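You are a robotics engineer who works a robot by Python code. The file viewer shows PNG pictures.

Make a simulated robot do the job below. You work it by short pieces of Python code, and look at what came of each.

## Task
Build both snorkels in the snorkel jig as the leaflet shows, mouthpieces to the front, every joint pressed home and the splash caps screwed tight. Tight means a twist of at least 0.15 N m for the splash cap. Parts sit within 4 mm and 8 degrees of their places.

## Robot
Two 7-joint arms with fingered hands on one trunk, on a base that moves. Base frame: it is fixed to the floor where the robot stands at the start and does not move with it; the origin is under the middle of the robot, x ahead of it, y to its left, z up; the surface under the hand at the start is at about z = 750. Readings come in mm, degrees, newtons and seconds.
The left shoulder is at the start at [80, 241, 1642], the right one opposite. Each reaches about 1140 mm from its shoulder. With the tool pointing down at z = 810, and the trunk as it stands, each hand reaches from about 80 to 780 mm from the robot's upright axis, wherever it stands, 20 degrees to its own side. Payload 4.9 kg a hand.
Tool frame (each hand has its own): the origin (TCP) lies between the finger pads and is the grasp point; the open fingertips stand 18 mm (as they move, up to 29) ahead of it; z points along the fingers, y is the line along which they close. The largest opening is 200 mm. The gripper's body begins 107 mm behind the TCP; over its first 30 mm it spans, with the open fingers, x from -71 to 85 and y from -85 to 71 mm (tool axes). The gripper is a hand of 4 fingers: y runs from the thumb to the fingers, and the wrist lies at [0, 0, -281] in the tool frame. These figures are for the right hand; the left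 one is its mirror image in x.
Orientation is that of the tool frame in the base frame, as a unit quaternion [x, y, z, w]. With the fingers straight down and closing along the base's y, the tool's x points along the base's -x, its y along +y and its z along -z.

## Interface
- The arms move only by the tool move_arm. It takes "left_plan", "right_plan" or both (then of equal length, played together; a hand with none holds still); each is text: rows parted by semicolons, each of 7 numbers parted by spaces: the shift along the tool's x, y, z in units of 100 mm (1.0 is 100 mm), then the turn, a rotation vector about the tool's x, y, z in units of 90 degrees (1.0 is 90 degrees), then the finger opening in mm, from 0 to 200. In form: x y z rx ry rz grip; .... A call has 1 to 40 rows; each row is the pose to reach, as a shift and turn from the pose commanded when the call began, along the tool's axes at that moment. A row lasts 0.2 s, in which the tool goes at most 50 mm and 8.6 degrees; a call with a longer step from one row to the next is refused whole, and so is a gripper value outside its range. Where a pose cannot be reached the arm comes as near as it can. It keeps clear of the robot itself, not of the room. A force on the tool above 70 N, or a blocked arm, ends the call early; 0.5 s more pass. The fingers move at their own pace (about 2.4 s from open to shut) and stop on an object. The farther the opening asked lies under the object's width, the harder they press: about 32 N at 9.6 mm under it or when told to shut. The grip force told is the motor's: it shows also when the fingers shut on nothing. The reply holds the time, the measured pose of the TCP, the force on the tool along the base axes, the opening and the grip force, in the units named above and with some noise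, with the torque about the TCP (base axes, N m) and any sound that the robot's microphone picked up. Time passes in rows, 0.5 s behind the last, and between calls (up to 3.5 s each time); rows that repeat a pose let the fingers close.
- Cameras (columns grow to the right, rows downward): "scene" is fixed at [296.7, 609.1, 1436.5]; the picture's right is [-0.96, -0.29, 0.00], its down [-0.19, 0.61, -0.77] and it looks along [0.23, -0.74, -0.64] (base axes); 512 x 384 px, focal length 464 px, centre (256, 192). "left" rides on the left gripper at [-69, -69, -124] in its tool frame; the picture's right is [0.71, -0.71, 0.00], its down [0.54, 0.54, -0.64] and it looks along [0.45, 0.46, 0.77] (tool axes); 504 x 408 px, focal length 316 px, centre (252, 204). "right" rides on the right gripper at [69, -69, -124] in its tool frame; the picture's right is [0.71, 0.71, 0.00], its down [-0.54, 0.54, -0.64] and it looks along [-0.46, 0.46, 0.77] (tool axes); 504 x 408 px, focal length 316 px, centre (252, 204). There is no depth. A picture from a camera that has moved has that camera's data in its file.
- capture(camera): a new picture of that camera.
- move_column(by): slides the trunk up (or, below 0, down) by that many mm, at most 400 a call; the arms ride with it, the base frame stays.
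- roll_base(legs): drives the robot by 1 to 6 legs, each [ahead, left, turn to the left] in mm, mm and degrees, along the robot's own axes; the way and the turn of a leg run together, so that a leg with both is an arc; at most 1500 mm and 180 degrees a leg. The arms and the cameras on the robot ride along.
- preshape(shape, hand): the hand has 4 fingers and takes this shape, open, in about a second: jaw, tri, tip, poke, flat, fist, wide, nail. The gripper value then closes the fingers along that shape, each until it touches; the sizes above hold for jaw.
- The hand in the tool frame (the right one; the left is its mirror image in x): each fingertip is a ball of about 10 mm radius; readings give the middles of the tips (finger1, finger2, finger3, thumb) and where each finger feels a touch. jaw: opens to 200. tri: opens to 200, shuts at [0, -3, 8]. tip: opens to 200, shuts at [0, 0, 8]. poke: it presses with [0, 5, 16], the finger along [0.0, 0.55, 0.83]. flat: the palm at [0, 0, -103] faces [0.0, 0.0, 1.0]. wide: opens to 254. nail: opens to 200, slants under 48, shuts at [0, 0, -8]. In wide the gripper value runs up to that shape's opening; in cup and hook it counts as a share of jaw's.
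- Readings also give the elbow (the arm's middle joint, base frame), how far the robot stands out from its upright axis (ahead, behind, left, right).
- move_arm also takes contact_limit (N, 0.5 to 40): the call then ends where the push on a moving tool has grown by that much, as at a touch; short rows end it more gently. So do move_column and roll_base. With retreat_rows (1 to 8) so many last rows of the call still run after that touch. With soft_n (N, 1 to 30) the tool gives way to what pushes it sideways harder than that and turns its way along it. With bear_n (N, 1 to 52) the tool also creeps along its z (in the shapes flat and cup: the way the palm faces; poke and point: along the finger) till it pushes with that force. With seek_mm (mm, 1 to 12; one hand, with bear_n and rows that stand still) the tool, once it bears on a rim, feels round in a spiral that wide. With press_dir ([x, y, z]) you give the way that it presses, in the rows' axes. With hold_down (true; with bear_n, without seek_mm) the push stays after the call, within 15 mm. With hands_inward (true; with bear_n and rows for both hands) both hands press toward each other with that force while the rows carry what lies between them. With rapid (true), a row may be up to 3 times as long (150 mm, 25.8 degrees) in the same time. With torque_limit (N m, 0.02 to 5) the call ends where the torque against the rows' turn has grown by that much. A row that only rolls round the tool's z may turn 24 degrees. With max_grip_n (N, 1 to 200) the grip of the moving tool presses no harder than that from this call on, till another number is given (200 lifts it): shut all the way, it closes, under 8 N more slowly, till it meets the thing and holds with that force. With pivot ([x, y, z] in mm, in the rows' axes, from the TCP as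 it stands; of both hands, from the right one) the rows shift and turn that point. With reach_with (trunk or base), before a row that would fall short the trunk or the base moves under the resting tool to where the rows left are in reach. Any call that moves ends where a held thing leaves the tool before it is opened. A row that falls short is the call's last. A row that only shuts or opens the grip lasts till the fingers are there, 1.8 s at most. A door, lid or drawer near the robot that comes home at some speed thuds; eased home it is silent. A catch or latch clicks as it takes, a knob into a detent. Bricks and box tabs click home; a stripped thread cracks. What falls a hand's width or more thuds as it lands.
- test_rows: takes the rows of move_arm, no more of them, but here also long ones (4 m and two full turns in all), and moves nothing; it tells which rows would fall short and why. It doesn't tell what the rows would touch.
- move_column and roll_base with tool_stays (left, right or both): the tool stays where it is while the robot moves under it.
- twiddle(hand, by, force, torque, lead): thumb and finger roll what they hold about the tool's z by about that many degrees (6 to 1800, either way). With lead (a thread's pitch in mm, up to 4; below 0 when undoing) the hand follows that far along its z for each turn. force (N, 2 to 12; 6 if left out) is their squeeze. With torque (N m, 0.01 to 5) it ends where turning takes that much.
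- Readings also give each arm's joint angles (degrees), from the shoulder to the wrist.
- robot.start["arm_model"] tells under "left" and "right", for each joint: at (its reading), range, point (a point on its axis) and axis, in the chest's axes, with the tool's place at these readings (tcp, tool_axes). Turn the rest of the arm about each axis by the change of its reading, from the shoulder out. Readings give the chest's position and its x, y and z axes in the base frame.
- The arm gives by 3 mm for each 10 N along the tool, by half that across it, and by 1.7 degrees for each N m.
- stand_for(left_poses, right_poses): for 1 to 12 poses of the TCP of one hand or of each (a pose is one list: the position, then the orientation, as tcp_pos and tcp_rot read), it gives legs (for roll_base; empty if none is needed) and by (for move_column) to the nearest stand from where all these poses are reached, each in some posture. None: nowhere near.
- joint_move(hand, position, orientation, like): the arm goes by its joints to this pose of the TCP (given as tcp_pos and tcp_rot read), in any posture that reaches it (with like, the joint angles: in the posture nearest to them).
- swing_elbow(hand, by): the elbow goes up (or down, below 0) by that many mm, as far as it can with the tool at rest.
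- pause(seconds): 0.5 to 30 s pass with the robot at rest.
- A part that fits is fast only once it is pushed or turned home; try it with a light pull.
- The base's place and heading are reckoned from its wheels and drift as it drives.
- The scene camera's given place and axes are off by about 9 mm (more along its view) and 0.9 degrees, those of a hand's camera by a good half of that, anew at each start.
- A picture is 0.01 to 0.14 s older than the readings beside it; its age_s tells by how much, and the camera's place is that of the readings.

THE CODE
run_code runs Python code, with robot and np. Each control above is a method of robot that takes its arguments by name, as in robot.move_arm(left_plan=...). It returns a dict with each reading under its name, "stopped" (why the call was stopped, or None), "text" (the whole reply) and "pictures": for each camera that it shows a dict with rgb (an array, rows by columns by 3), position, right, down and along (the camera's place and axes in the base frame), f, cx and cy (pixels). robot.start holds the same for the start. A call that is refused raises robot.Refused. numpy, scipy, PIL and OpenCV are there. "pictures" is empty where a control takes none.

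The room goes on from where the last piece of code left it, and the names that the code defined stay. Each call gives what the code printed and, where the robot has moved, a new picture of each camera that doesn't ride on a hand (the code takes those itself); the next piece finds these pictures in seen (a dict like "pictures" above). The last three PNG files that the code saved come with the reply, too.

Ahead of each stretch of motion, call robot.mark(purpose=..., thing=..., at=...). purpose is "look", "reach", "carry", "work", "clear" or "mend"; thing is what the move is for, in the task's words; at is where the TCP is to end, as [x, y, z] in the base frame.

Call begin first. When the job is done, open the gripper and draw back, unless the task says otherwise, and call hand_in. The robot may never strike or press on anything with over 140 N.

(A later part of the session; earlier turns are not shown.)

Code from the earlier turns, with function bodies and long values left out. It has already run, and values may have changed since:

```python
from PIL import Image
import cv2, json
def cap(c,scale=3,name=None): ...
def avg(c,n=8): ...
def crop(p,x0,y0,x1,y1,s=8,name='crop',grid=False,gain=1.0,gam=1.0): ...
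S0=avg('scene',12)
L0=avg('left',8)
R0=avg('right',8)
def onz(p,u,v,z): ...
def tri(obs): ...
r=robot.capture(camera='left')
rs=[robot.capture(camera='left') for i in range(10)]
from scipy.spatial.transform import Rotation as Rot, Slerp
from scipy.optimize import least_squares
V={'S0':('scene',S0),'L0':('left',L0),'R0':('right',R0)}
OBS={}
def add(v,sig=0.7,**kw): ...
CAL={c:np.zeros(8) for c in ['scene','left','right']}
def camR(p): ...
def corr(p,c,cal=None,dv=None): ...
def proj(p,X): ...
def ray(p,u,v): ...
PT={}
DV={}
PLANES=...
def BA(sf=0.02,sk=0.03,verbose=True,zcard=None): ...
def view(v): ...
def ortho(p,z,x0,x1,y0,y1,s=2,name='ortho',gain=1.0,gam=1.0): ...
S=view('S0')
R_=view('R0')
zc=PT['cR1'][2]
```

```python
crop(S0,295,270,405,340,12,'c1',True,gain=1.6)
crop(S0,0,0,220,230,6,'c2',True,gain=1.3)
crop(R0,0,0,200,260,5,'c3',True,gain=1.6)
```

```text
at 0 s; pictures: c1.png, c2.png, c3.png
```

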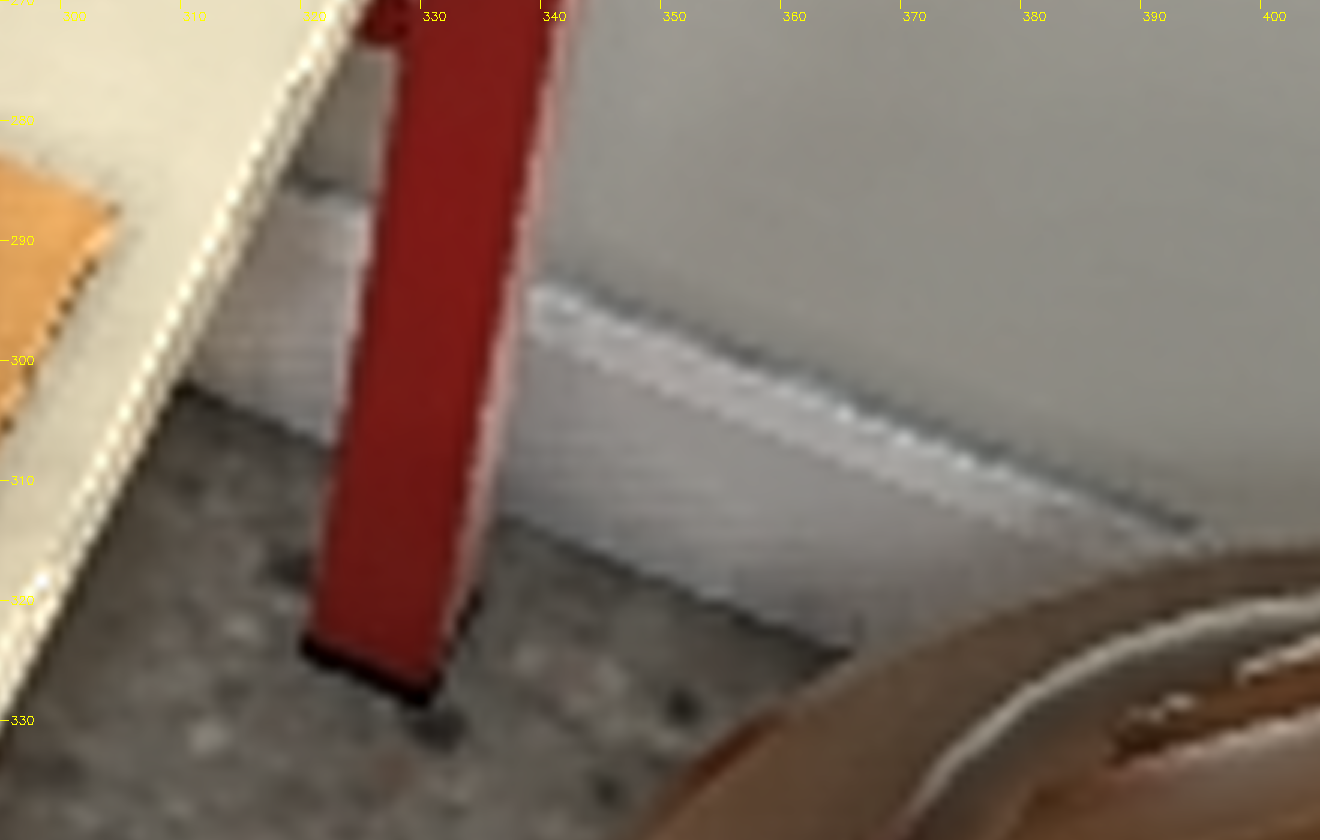

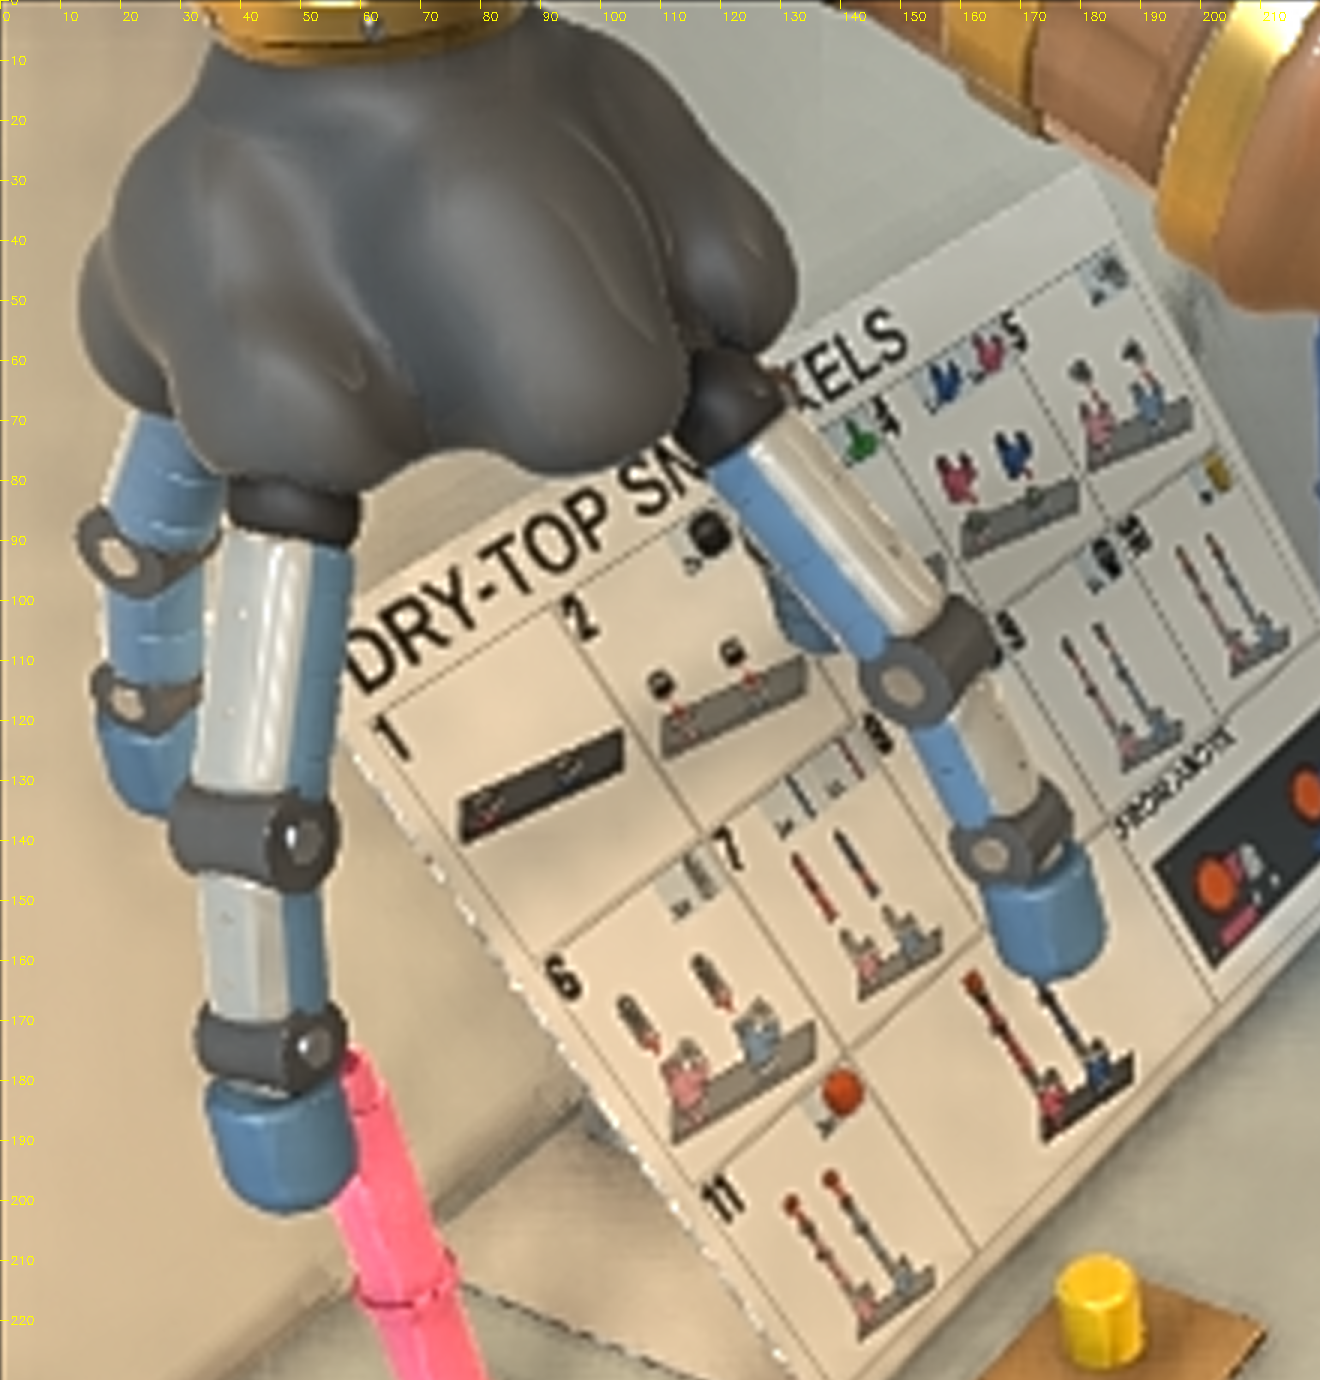

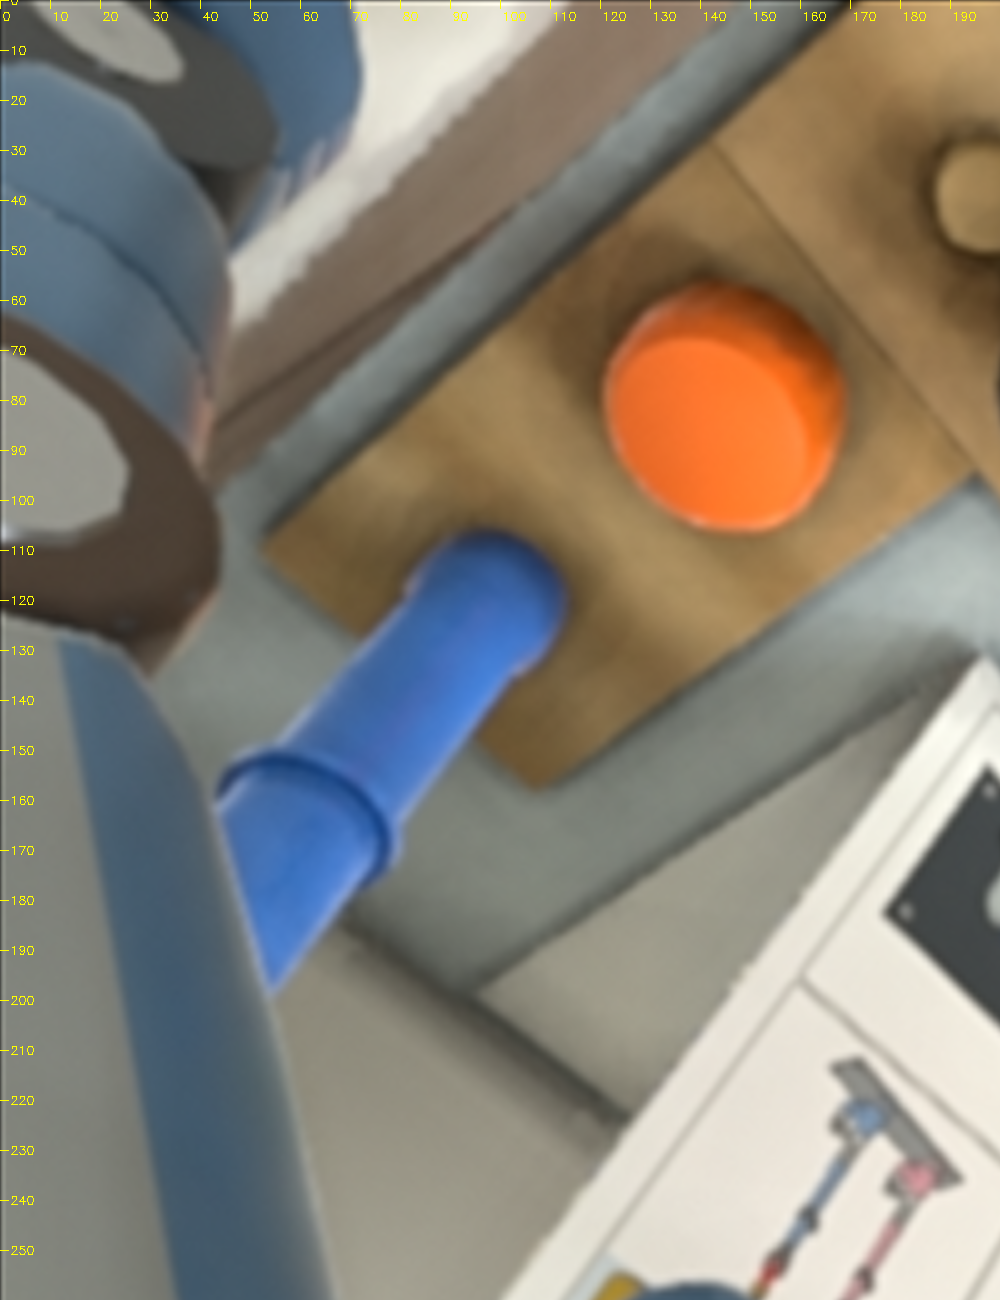

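```python
ang=np.degrees(np.arctan2(*(PT['sBL']-PT['sBR'])[[0,1]])); print('jig yaw',-ang)
ex=np.array([np.cos(np.radians(-ang)),np.sin(np.radians(-ang)),0]); ey=np.array([-ex[1],ex[0],0])
def tb(P): return np.array([P@ex,P@ey,P[2]])
def onplane(p,u,v,n,c):
    o,d=ray(p,u,v); return o+d*(c-o@n)/(d@n)
print('skirt bottom',[tb(onz(S,*uv,0)) for uv in [(310.5,302),(338,313.2),(365.5,324.5)]])
print('leg',[tb(onz(S,*uv,0)) for uv in [(320,324.5),(330.8,329),(335,320.5)]])
c=tb(onz(S,338,313.2,0))[1]
P=onplane(S,360,305.8+1,ey,c);print('skirt top front',tb(P)); print('wall',tb(onz(S,360,300.5,P[2])))
print('table corner',tb(onz(S,386,148,748)), 'edge R',[tb(onz(R_,*uv,748)) for uv in [(143,0),(100,43),(45,94)]])
print('back edge',[tb(onz(R_,*uv,748)) for uv in [(70,184),(125,224)]],tb(onz(S,75,202,748)),tb(onz(S,20,248,748)))
for k in PT: 
    if k[0] in 'bp' or k[:2]=='lf': print(k,tb(PT[k]))
# leaflet top corner: in the plane y_t = const of the bottom corners
print('leaf TR',tb(onplane(S,181.5,28.5,ey,tb(PT['lfR'])[1])),'TL',tb(onplane(S,50,105,ey,tb(PT['lfL'])[1])))
pb=onz(S,79.7,249.5,751); print('pink barrel foot',pb,tb(pb))
def hgt(p,xy,u,v):
    zs=np.arange(740,1400,.25); X=np.c_[np.full_like(zs,xy[0]),np.full_like(zs,xy[1]),zs]; e=np.linalg.norm(proj(p,X)-[u,v],axis=1); i=e.argmin(); return zs[i],e[i]
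print('collar',hgt(S,pb,68,212),'top',hgt(S,pb,56,177))
bb=onz(R_,98,118,751); print('blue barrel foot',bb,tb(bb), hgt(S,bb,225,81), hgt(R_,bb,60,167))
for n,uv,z in [('pcap',(111.5,255.5),777),('pfloat',(183,214),784),('pclip',(165,246.5),765),('bclip',(358.5,147.5),765),('bpurge',(349.7,157.5),775),('bvalve',(257,141.7),775),('bbranch',(327.5,127.3),813)]:
    P=onz(S,*uv,z);print(n,P,tb(P))
```

```text
jig yaw -10.546269701422672
skirt bottom [array([ 472.3, -353.7,    0. ]), array([ 364.9, -354.2,    0. ]), array([ 261.8, -354.2,    0. ])]
leg [array([ 405.8, -279.8,    0. ]), array([ 365.2, -280.2,    0. ]), array([ 364., -320.,    0.])]
skirt top front [ 294.9 -354.2   84.4]
wall [ 303.  -379.6   84.4]
table corner [ 326.9 -351.2  748. ] edge R [array([ 640. , -358.6,  748. ]), array([ 704.5, -357.5,  748. ]), array([ 799.4, -358.6,  748. ])]
back edge [array([ 886.9, -264.6,  748. ]), array([ 884.1, -168.8,  748. ])] [883.1 168.7 748. ] [881.6 321.9 748. ]
bbody [ 461.5 -229.7  819.4]
bcage [ 613.1 -268.4  799.7]
bcap [ 688.9 -305.3  777.4]
bflex [ 552.6 -303.   829.5]
bfloat [ 616.8 -149.2  784.2]
bring [450.5 -66.1 769.4]
bt [686.4 362.7 807.2]
lfL [686.7 195.2 751.9]
lfR [ 687.2 -226.3  748.9]
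pbody [444.9 268.6 819.4]
pbranch [445. 221. 813.]
pcage [616.4 270.8 799.7]
pflex [550.7 271.  829.6]
pin [407.3 369.8 791.2]
ppurge [372.2 207.1 775.3]
pring [450.1  83.8 769.4]
pvalve [379.  276.  775.1]
leaf TR [ 836.4 -226.3 1008.3] TL [ 823.6  195.2 1021.5]
pink barrel foot [807.6 126.5 751. ] [770.8 272.1 751. ]
collar (np.float64(851.0), np.float64(1.8539339739372078)) top (np.float64(933.0), np.float64(2.5694705436745893))
blue barrel foot [ 702.8 -442.1  751. ] [ 771.8 -306.   751. ] (np.float64(850.0), np.float64(0.41691063935812445)) (np.float64(852.75), np.float64(2.5590789715069113))
pcap [722.6 141.2 777. ] [684.6 271.  777. ]
pfloat [636.1   4.7 784. ] [624.5 121.  784. ]
pclip [642.6  81.7 765. ] [616.8 198.  765. ]
bclip [ 324. -362.  765.] [ 384.8 -296.6  765. ]
bpurge [ 338.5 -299.9  775. ] [ 387.6 -232.8  775. ]
bvalve [ 569.3 -299.   775. ] [ 614.4 -189.8  775. ]
bbranch [ 405.8 -355.6  813. ] [ 464.  -275.4  813. ]
at 0 s; pictures: none, as the robot has not moved
```

```python
YT=-10.55
RD=Rot.from_quat([0,1,0,0])
def mkR(yaw,tx=0,ty=0): return Rot.from_rotvec(np.radians([tx,ty,0]))*Rot.from_euler('z',yaw,degrees=True)*RD
def unR(R,near=0):
    z=R.apply([0,0,1]); ax=np.cross([0,0,-1],z); n=np.linalg.norm(ax); rv=ax/n*np.arctan2(n,-z[2]) if n>1e-9 else np.zeros(3)
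    yaw=np.degrees((Rot.from_rotvec(rv).inv()*R*RD.inv()).as_rotvec()[2]); yaw=near+(yaw-near+180)%360-180
    return yaw,np.degrees(rv[0]),np.degrees(rv[1])
def meas(r,h,near=0): return np.array([*r[h+'_tcp_pos'],*unR(Rot.from_quat(r[h+'_tcp_rot']),near),r[h+'_gripper_width']])
CMD={h:meas(robot.start,h) for h in ['left','right']}
for h in CMD: CMD[h][3:6]=0; CMD[h][6]=200
LAST=robot.start; LOG=[]
def wp(prev,x=None,y=None,z=None,yaw=None,tx=None,ty=None,g=None,p=None,dz=0,v=None):
    w=prev.copy()
    if p is not None: w[:len(p)]=p
    for i,a in enumerate([x,y,z,yaw,tx,ty,g]):
        if a is not None: w[i]=a
    w[2]+=dz
    return w
def path(h,wps,v=42,w=8.0,smooth=True):
    cur=CMD[h].copy(); T=[0];W=[cur]
    for d in wps:
        n=wp(cur,**d); vv=d.get('v',v)
        t=max(np.linalg.norm(n[:3]-cur[:3])/vv,np.linalg.norm(n[3:6]-cur[3:6])/w,abs(n[6]-cur[6])/18,1e-3); T.append(T[-1]+t);W.append(n);cur=n
    N=max(1,int(np.ceil(T[-1]-1e-6))); ts=np.arange(0,N+1)*T[-1]/N; W=np.array(W)
    P=np.stack([np.interp(ts,T,W[:,i]) for i in range(7)],1)
    if smooth and N>1:
        Q=np.vstack([P[:1],P,P[-1:],P[-1:]]); P=(.25*Q[:-2]+.5*Q[1:-1]+.25*Q[2:]); return P
    return P[1:]
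def rows(h,P):
    c=CMD[h];R0_=mkR(*c[3:6]);out=[]
    for w in P:
        s=R0_.inv().apply(w[:3]-c[:3])/100; rv=(R0_.inv()*mkR(*w[3:6])).as_rotvec()/(np.pi/2)
        out.append(' '.join('%.5f'%a for a in [*s,*rv])+' %.1f'%w[6])
    return '; '.join(out)
def show(r,hs=('left','right')):
    for h in hs:
        m=meas(r,h,CMD[h][3]); print(h,'pose',np.array2string(m,precision=1),'err',np.array2string((m-CMD[h])[:6],precision=1),'F',r[h+'_force'],'T',r[h+'_ft_torque'],'grip',r[h+'_grasp_force'])
    ex_=[l for l in r['text'].split('\n') if not l.startswith(('left_tcp','right_tcp','left_force:','right_force:','left_ft','right_ft','left_gr','right_gr','left_shape','right_shape','left_fingertips','right_fingertips','left_joint','right_joint','left_elbow','right_elbow','trunk travel','robot x','stands out','chest'))]
    print('  |',' | '.join(ex_), '| stopped:',r['stopped'])
def run(PL=None,PR=None,test=False,quiet=False,**kw):
    global LAST
    Ps={h:np.array(P) for h,P in [('left',PL),('right',PR)] if P is not None}
    n=max(len(P) for P in Ps.values())
    Ps={h:np.vstack([P]+[P[-1:]]*(n-len(P))) for h,P in Ps.items()}
    a={h+'_plan':rows(h,P) for h,P in Ps.items()}
    if test:
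        r=robot.test_rows(**a); print(n,'rows:',r['text']); return r
    r=robot.move_arm(**a,**kw); LAST=r
    for h,P in Ps.items():
        CMD[h]=P[-1].copy()
        if r['stopped'] or 'bear_n' in kw or 'soft_n' in kw:
            m=meas(r,h,CMD[h][3]); CMD[h][:3]=m[:3]
            if np.abs(P[-1][3:6]-P[0][3:6]).max()>0.5 or 'soft_n' in kw: CMD[h][3:6]=m[3:6]
    LOG.append((r,{h:CMD[h].copy() for h in CMD}))
    if not quiet: show(r,list(Ps))
    return r
def go(L=None,R=None,v=42,**kw):
    return run(path('left',L,v) if L else None,path('right',R,v) if R else None,**kw)
YL=YT-135; YR=YT-45
Lw=[dict(p=[404,136,900],yaw=YL,g=60)]; Rw=[dict(p=[338.5,-300,900],yaw=YR,g=60)]
go(Lw,Rw,test=True)
```

```text
21 rows: every row is in reach
left fingertips at the last pose, as now bent (base frame): [[311.0, 74.0, 892.0], [464.0, 46.0, 892.0], [492.0, 198.0, 892.0], [339.0, 227.0, 892.0]]
right fingertips at the last pose, as now bent (base frame): [[275.0, -211.0, 892.0], [426.0, -239.0, 892.0], [398.0, -390.0, 893.0], [246.0, -363.0, 892.0]]
at 0 s; pictures: scene
```

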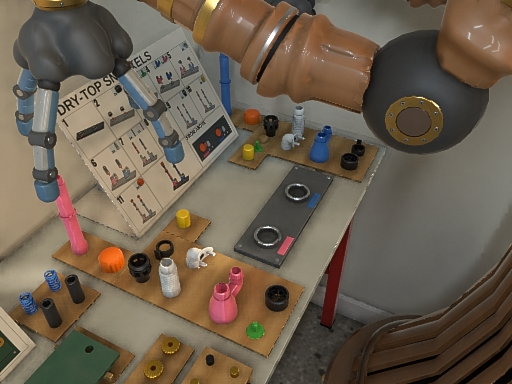

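```python
robot.mark(purpose='reach',thing='purge caps',at=[404,136,900])
r=go(Lw,Rw); print(r['text'])
def snap(h,name,n=4,s=3,gain=1.0):
    p=avg(h,n); V[name]=(h,p); p['cmd']={k:v.copy() for k,v in CMD.items()}; p['last']=LAST
    if s: crop(p,0,0,p['rgb'].shape[1],p['rgb'].shape[0],s,name,True,gain=gain)
    return p
L1=snap('left','L1');R1=snap('right','R1',gain=1.3);S1=snap('scene','S1')
for h,p in [('left',L1),('right',R1)]:
    m=meas(r,h); print(h,mkR(*m[3:6]).inv().apply(p['position']-m[:3]))
```

```text
left pose [ 401.1  136.7  898.9 -145.4    0.1    0.1   59.6] err [-2.9  0.7 -1.1  0.1  0.1  0.1] F [-0.1, -0.1, 0.5] T [-0.02, 0.05, -0.01] grip 0.1
right pose [ 336.4 -299.9  900.4  -55.7    0.2    0.    61.2] err [-2.1  0.1  0.4 -0.1  0.2  0. ] F [-0.4, -0.5, -0.5] T [0.02, -0.04, 0.01] grip 0.1
  | t: 5.3 | left joints allow a turn about the tool's z of: [140.0, -160.0] | right joints allow a turn about the tool's z of: [10.0, -210.0] | stopped: None
t: 5.3
left_tcp_pos: [401.1, 136.7, 898.9]
left_tcp_rot: [0.955, 0.297, -0.001, -0.001]
left_force: [-0.1, -0.1, 0.5]
left_ft_torque: [-0.02, 0.05, -0.01]
left_gripper_width: 59.6
left_grasp_force: 0.1
left_shape: jaw
left_fingertips: [[-39.0, -0.4, 8.0], [0.6, 39.3, 7.6], [40.0, 0.4, 7.6], [0.2, -39.5, 7.9]]
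left_joint angles: [-12.0, -15.1, -4.5, 108.2, -1.1, -93.2, -39.2]
left_elbow: [4.2, 254.8, 1198.9]
right_tcp_pos: [336.4, -299.9, 900.4]
right_tcp_rot: [0.467, 0.884, 0.001, -0.001]
right_force: [-0.4, -0.5, -0.5]
right_ft_torque: [0.02, -0.04, 0.01]
right_gripper_width: 61.2
right_grasp_force: 0.1
right_shape: jaw
right_fingertips: [[39.7, 1.1, 8.1], [-0.7, 39.2, 7.5], [-39.2, -0.4, 8.0], [0.3, -40.6, 7.7]]
right_joint angles: [7.7, -24.9, 3.2, 115.4, 1.3, -90.6, -44.9]
right_elbow: [-72.9, -224.4, 1218.7]
left joints allow a turn about the tool's z of: [140.0, -160.0]
right joints allow a turn about the tool's z of: [10.0, -210.0]
trunk travel left (down, up): [-660.0, 180.0]
robot x, y, heading: [-1.8, 3.6, -0.0]
stands out: [483.0, 300.0, 333.0, 381.0]
chest position: [1.8, -1.0, 1641.7]
chest axes: [[1.0, 0.0, -0.0012], [0.0, 1.0, 0.0003], [0.0012, -0.0003, 1.0]]
left [ -67.6  -69.  -123.4]
right [  68.2  -69.  -124.2]
at 5 s; pictures: scene, L1.png, R1.png, S1.png
```

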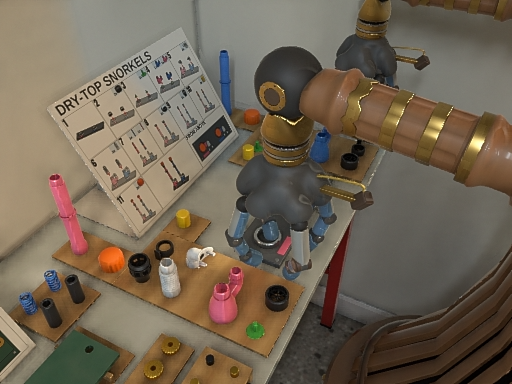

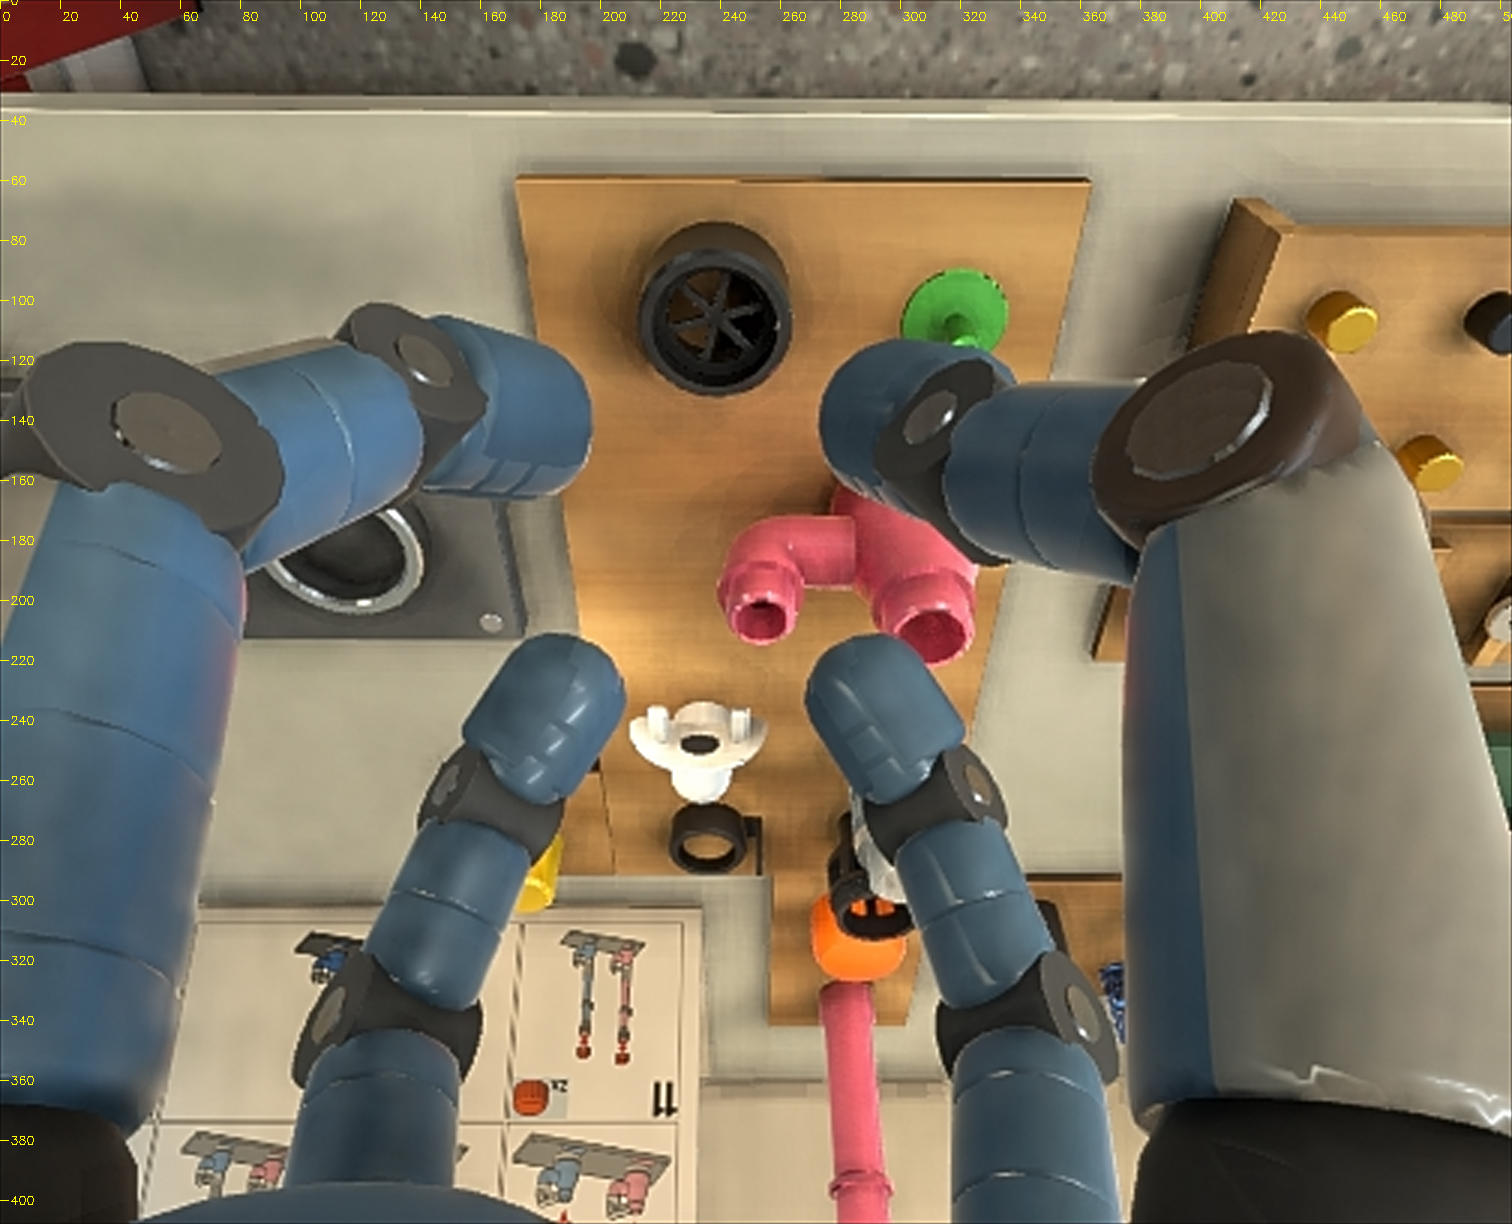

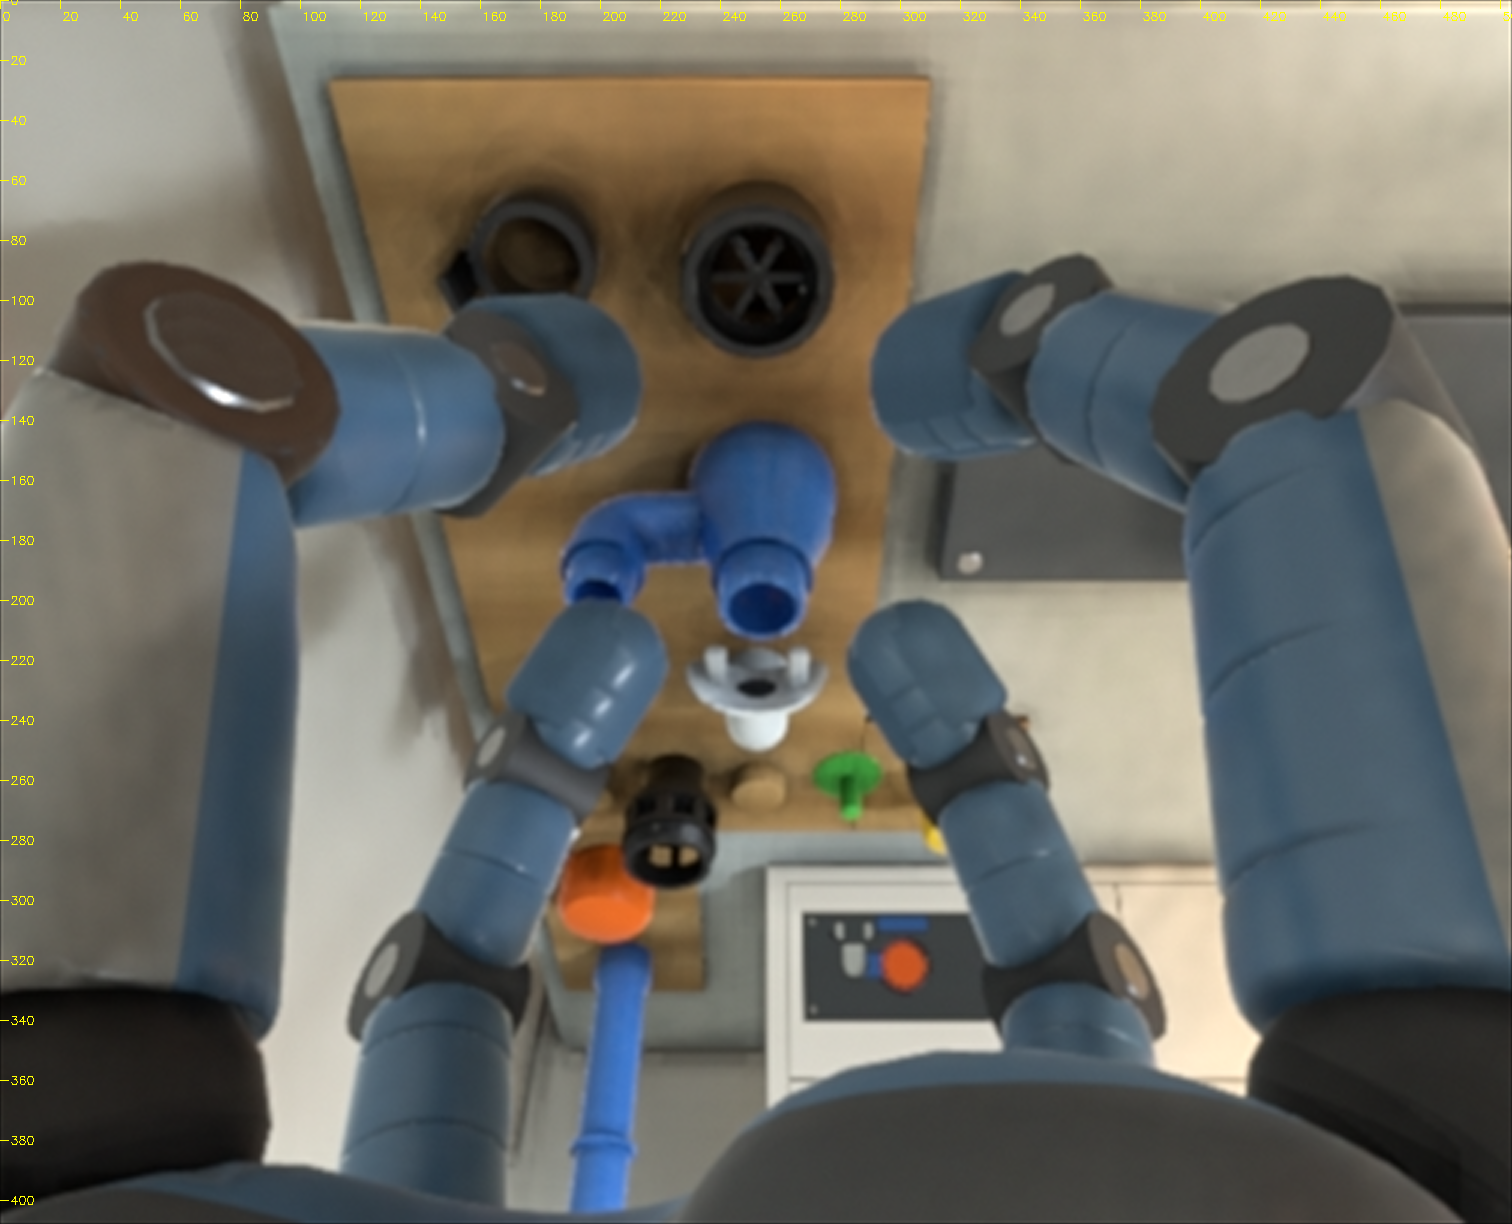

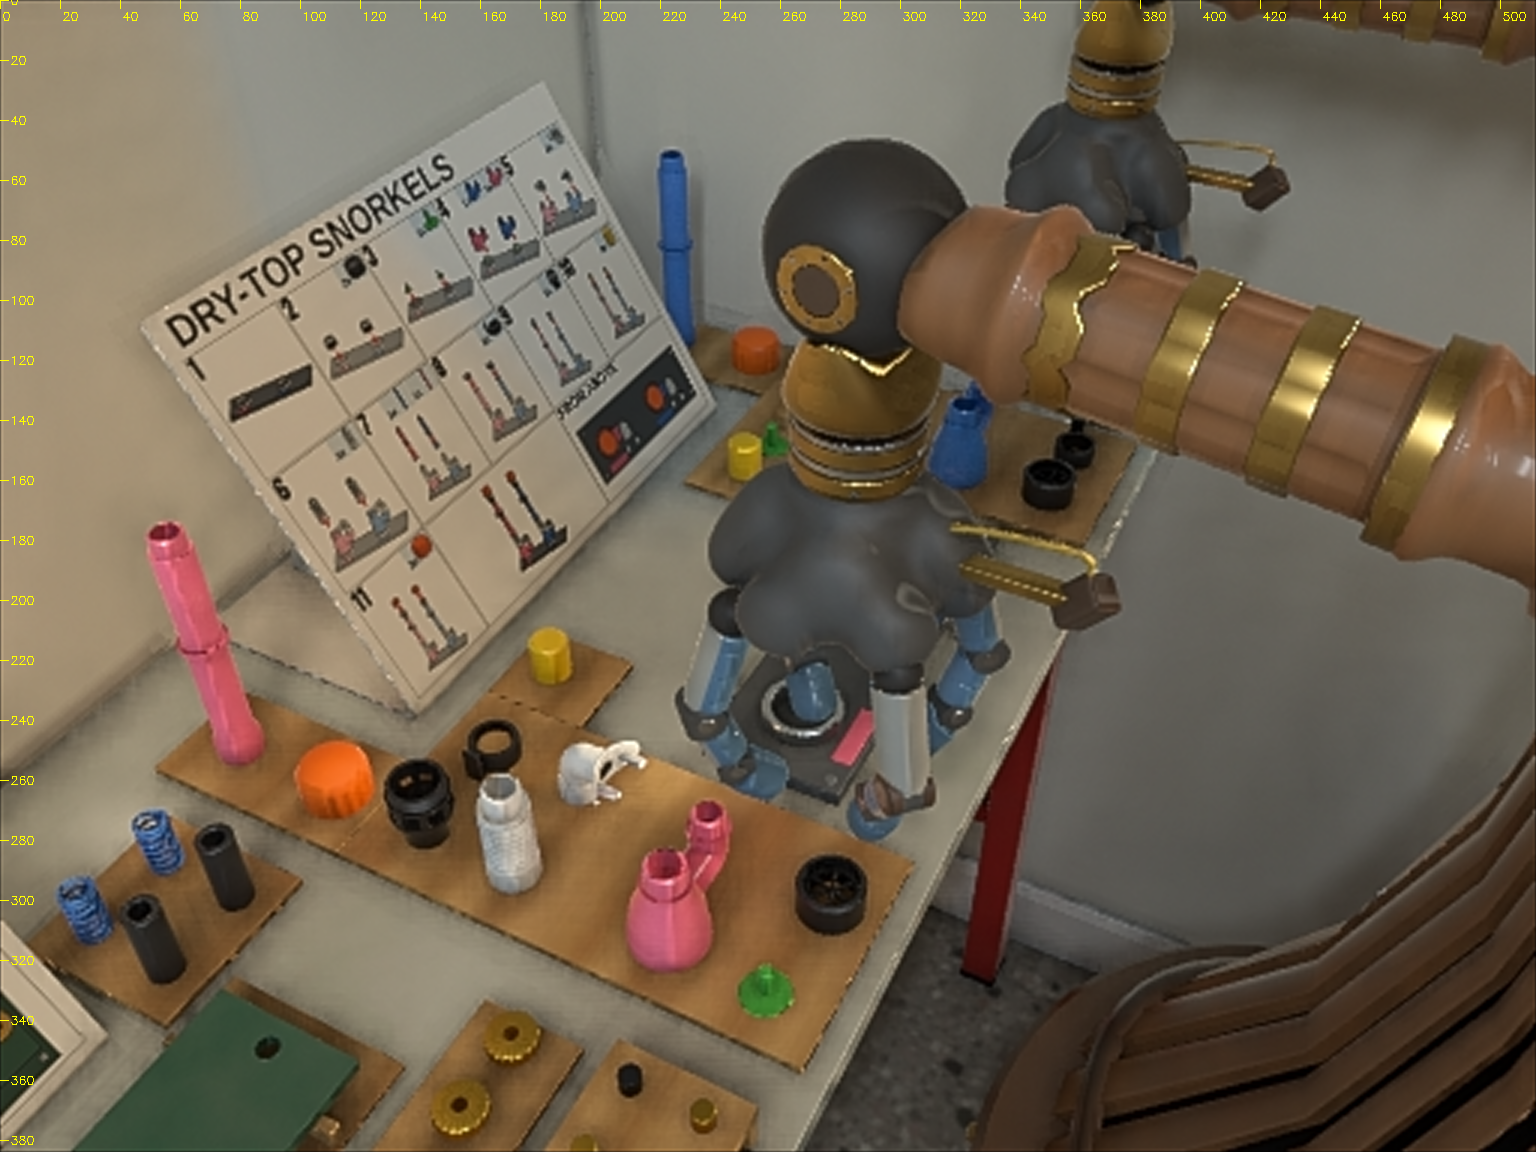

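```python
crop(L1,140,45,380,235,6,'c1',True,gam=0.75)
crop(R1,95,15,345,225,6,'c2',True,gam=0.7)
a=crop(L1,150,225,330,408,4,'t',True,gam=0.8);b=crop(R1,160,205,340,388,4,'t',True,gam=0.7)
Image.fromarray(np.hstack([a,b])).save('c3.png')
```

```text
at 5 s; pictures: c2.png, t.png, c3.png
```

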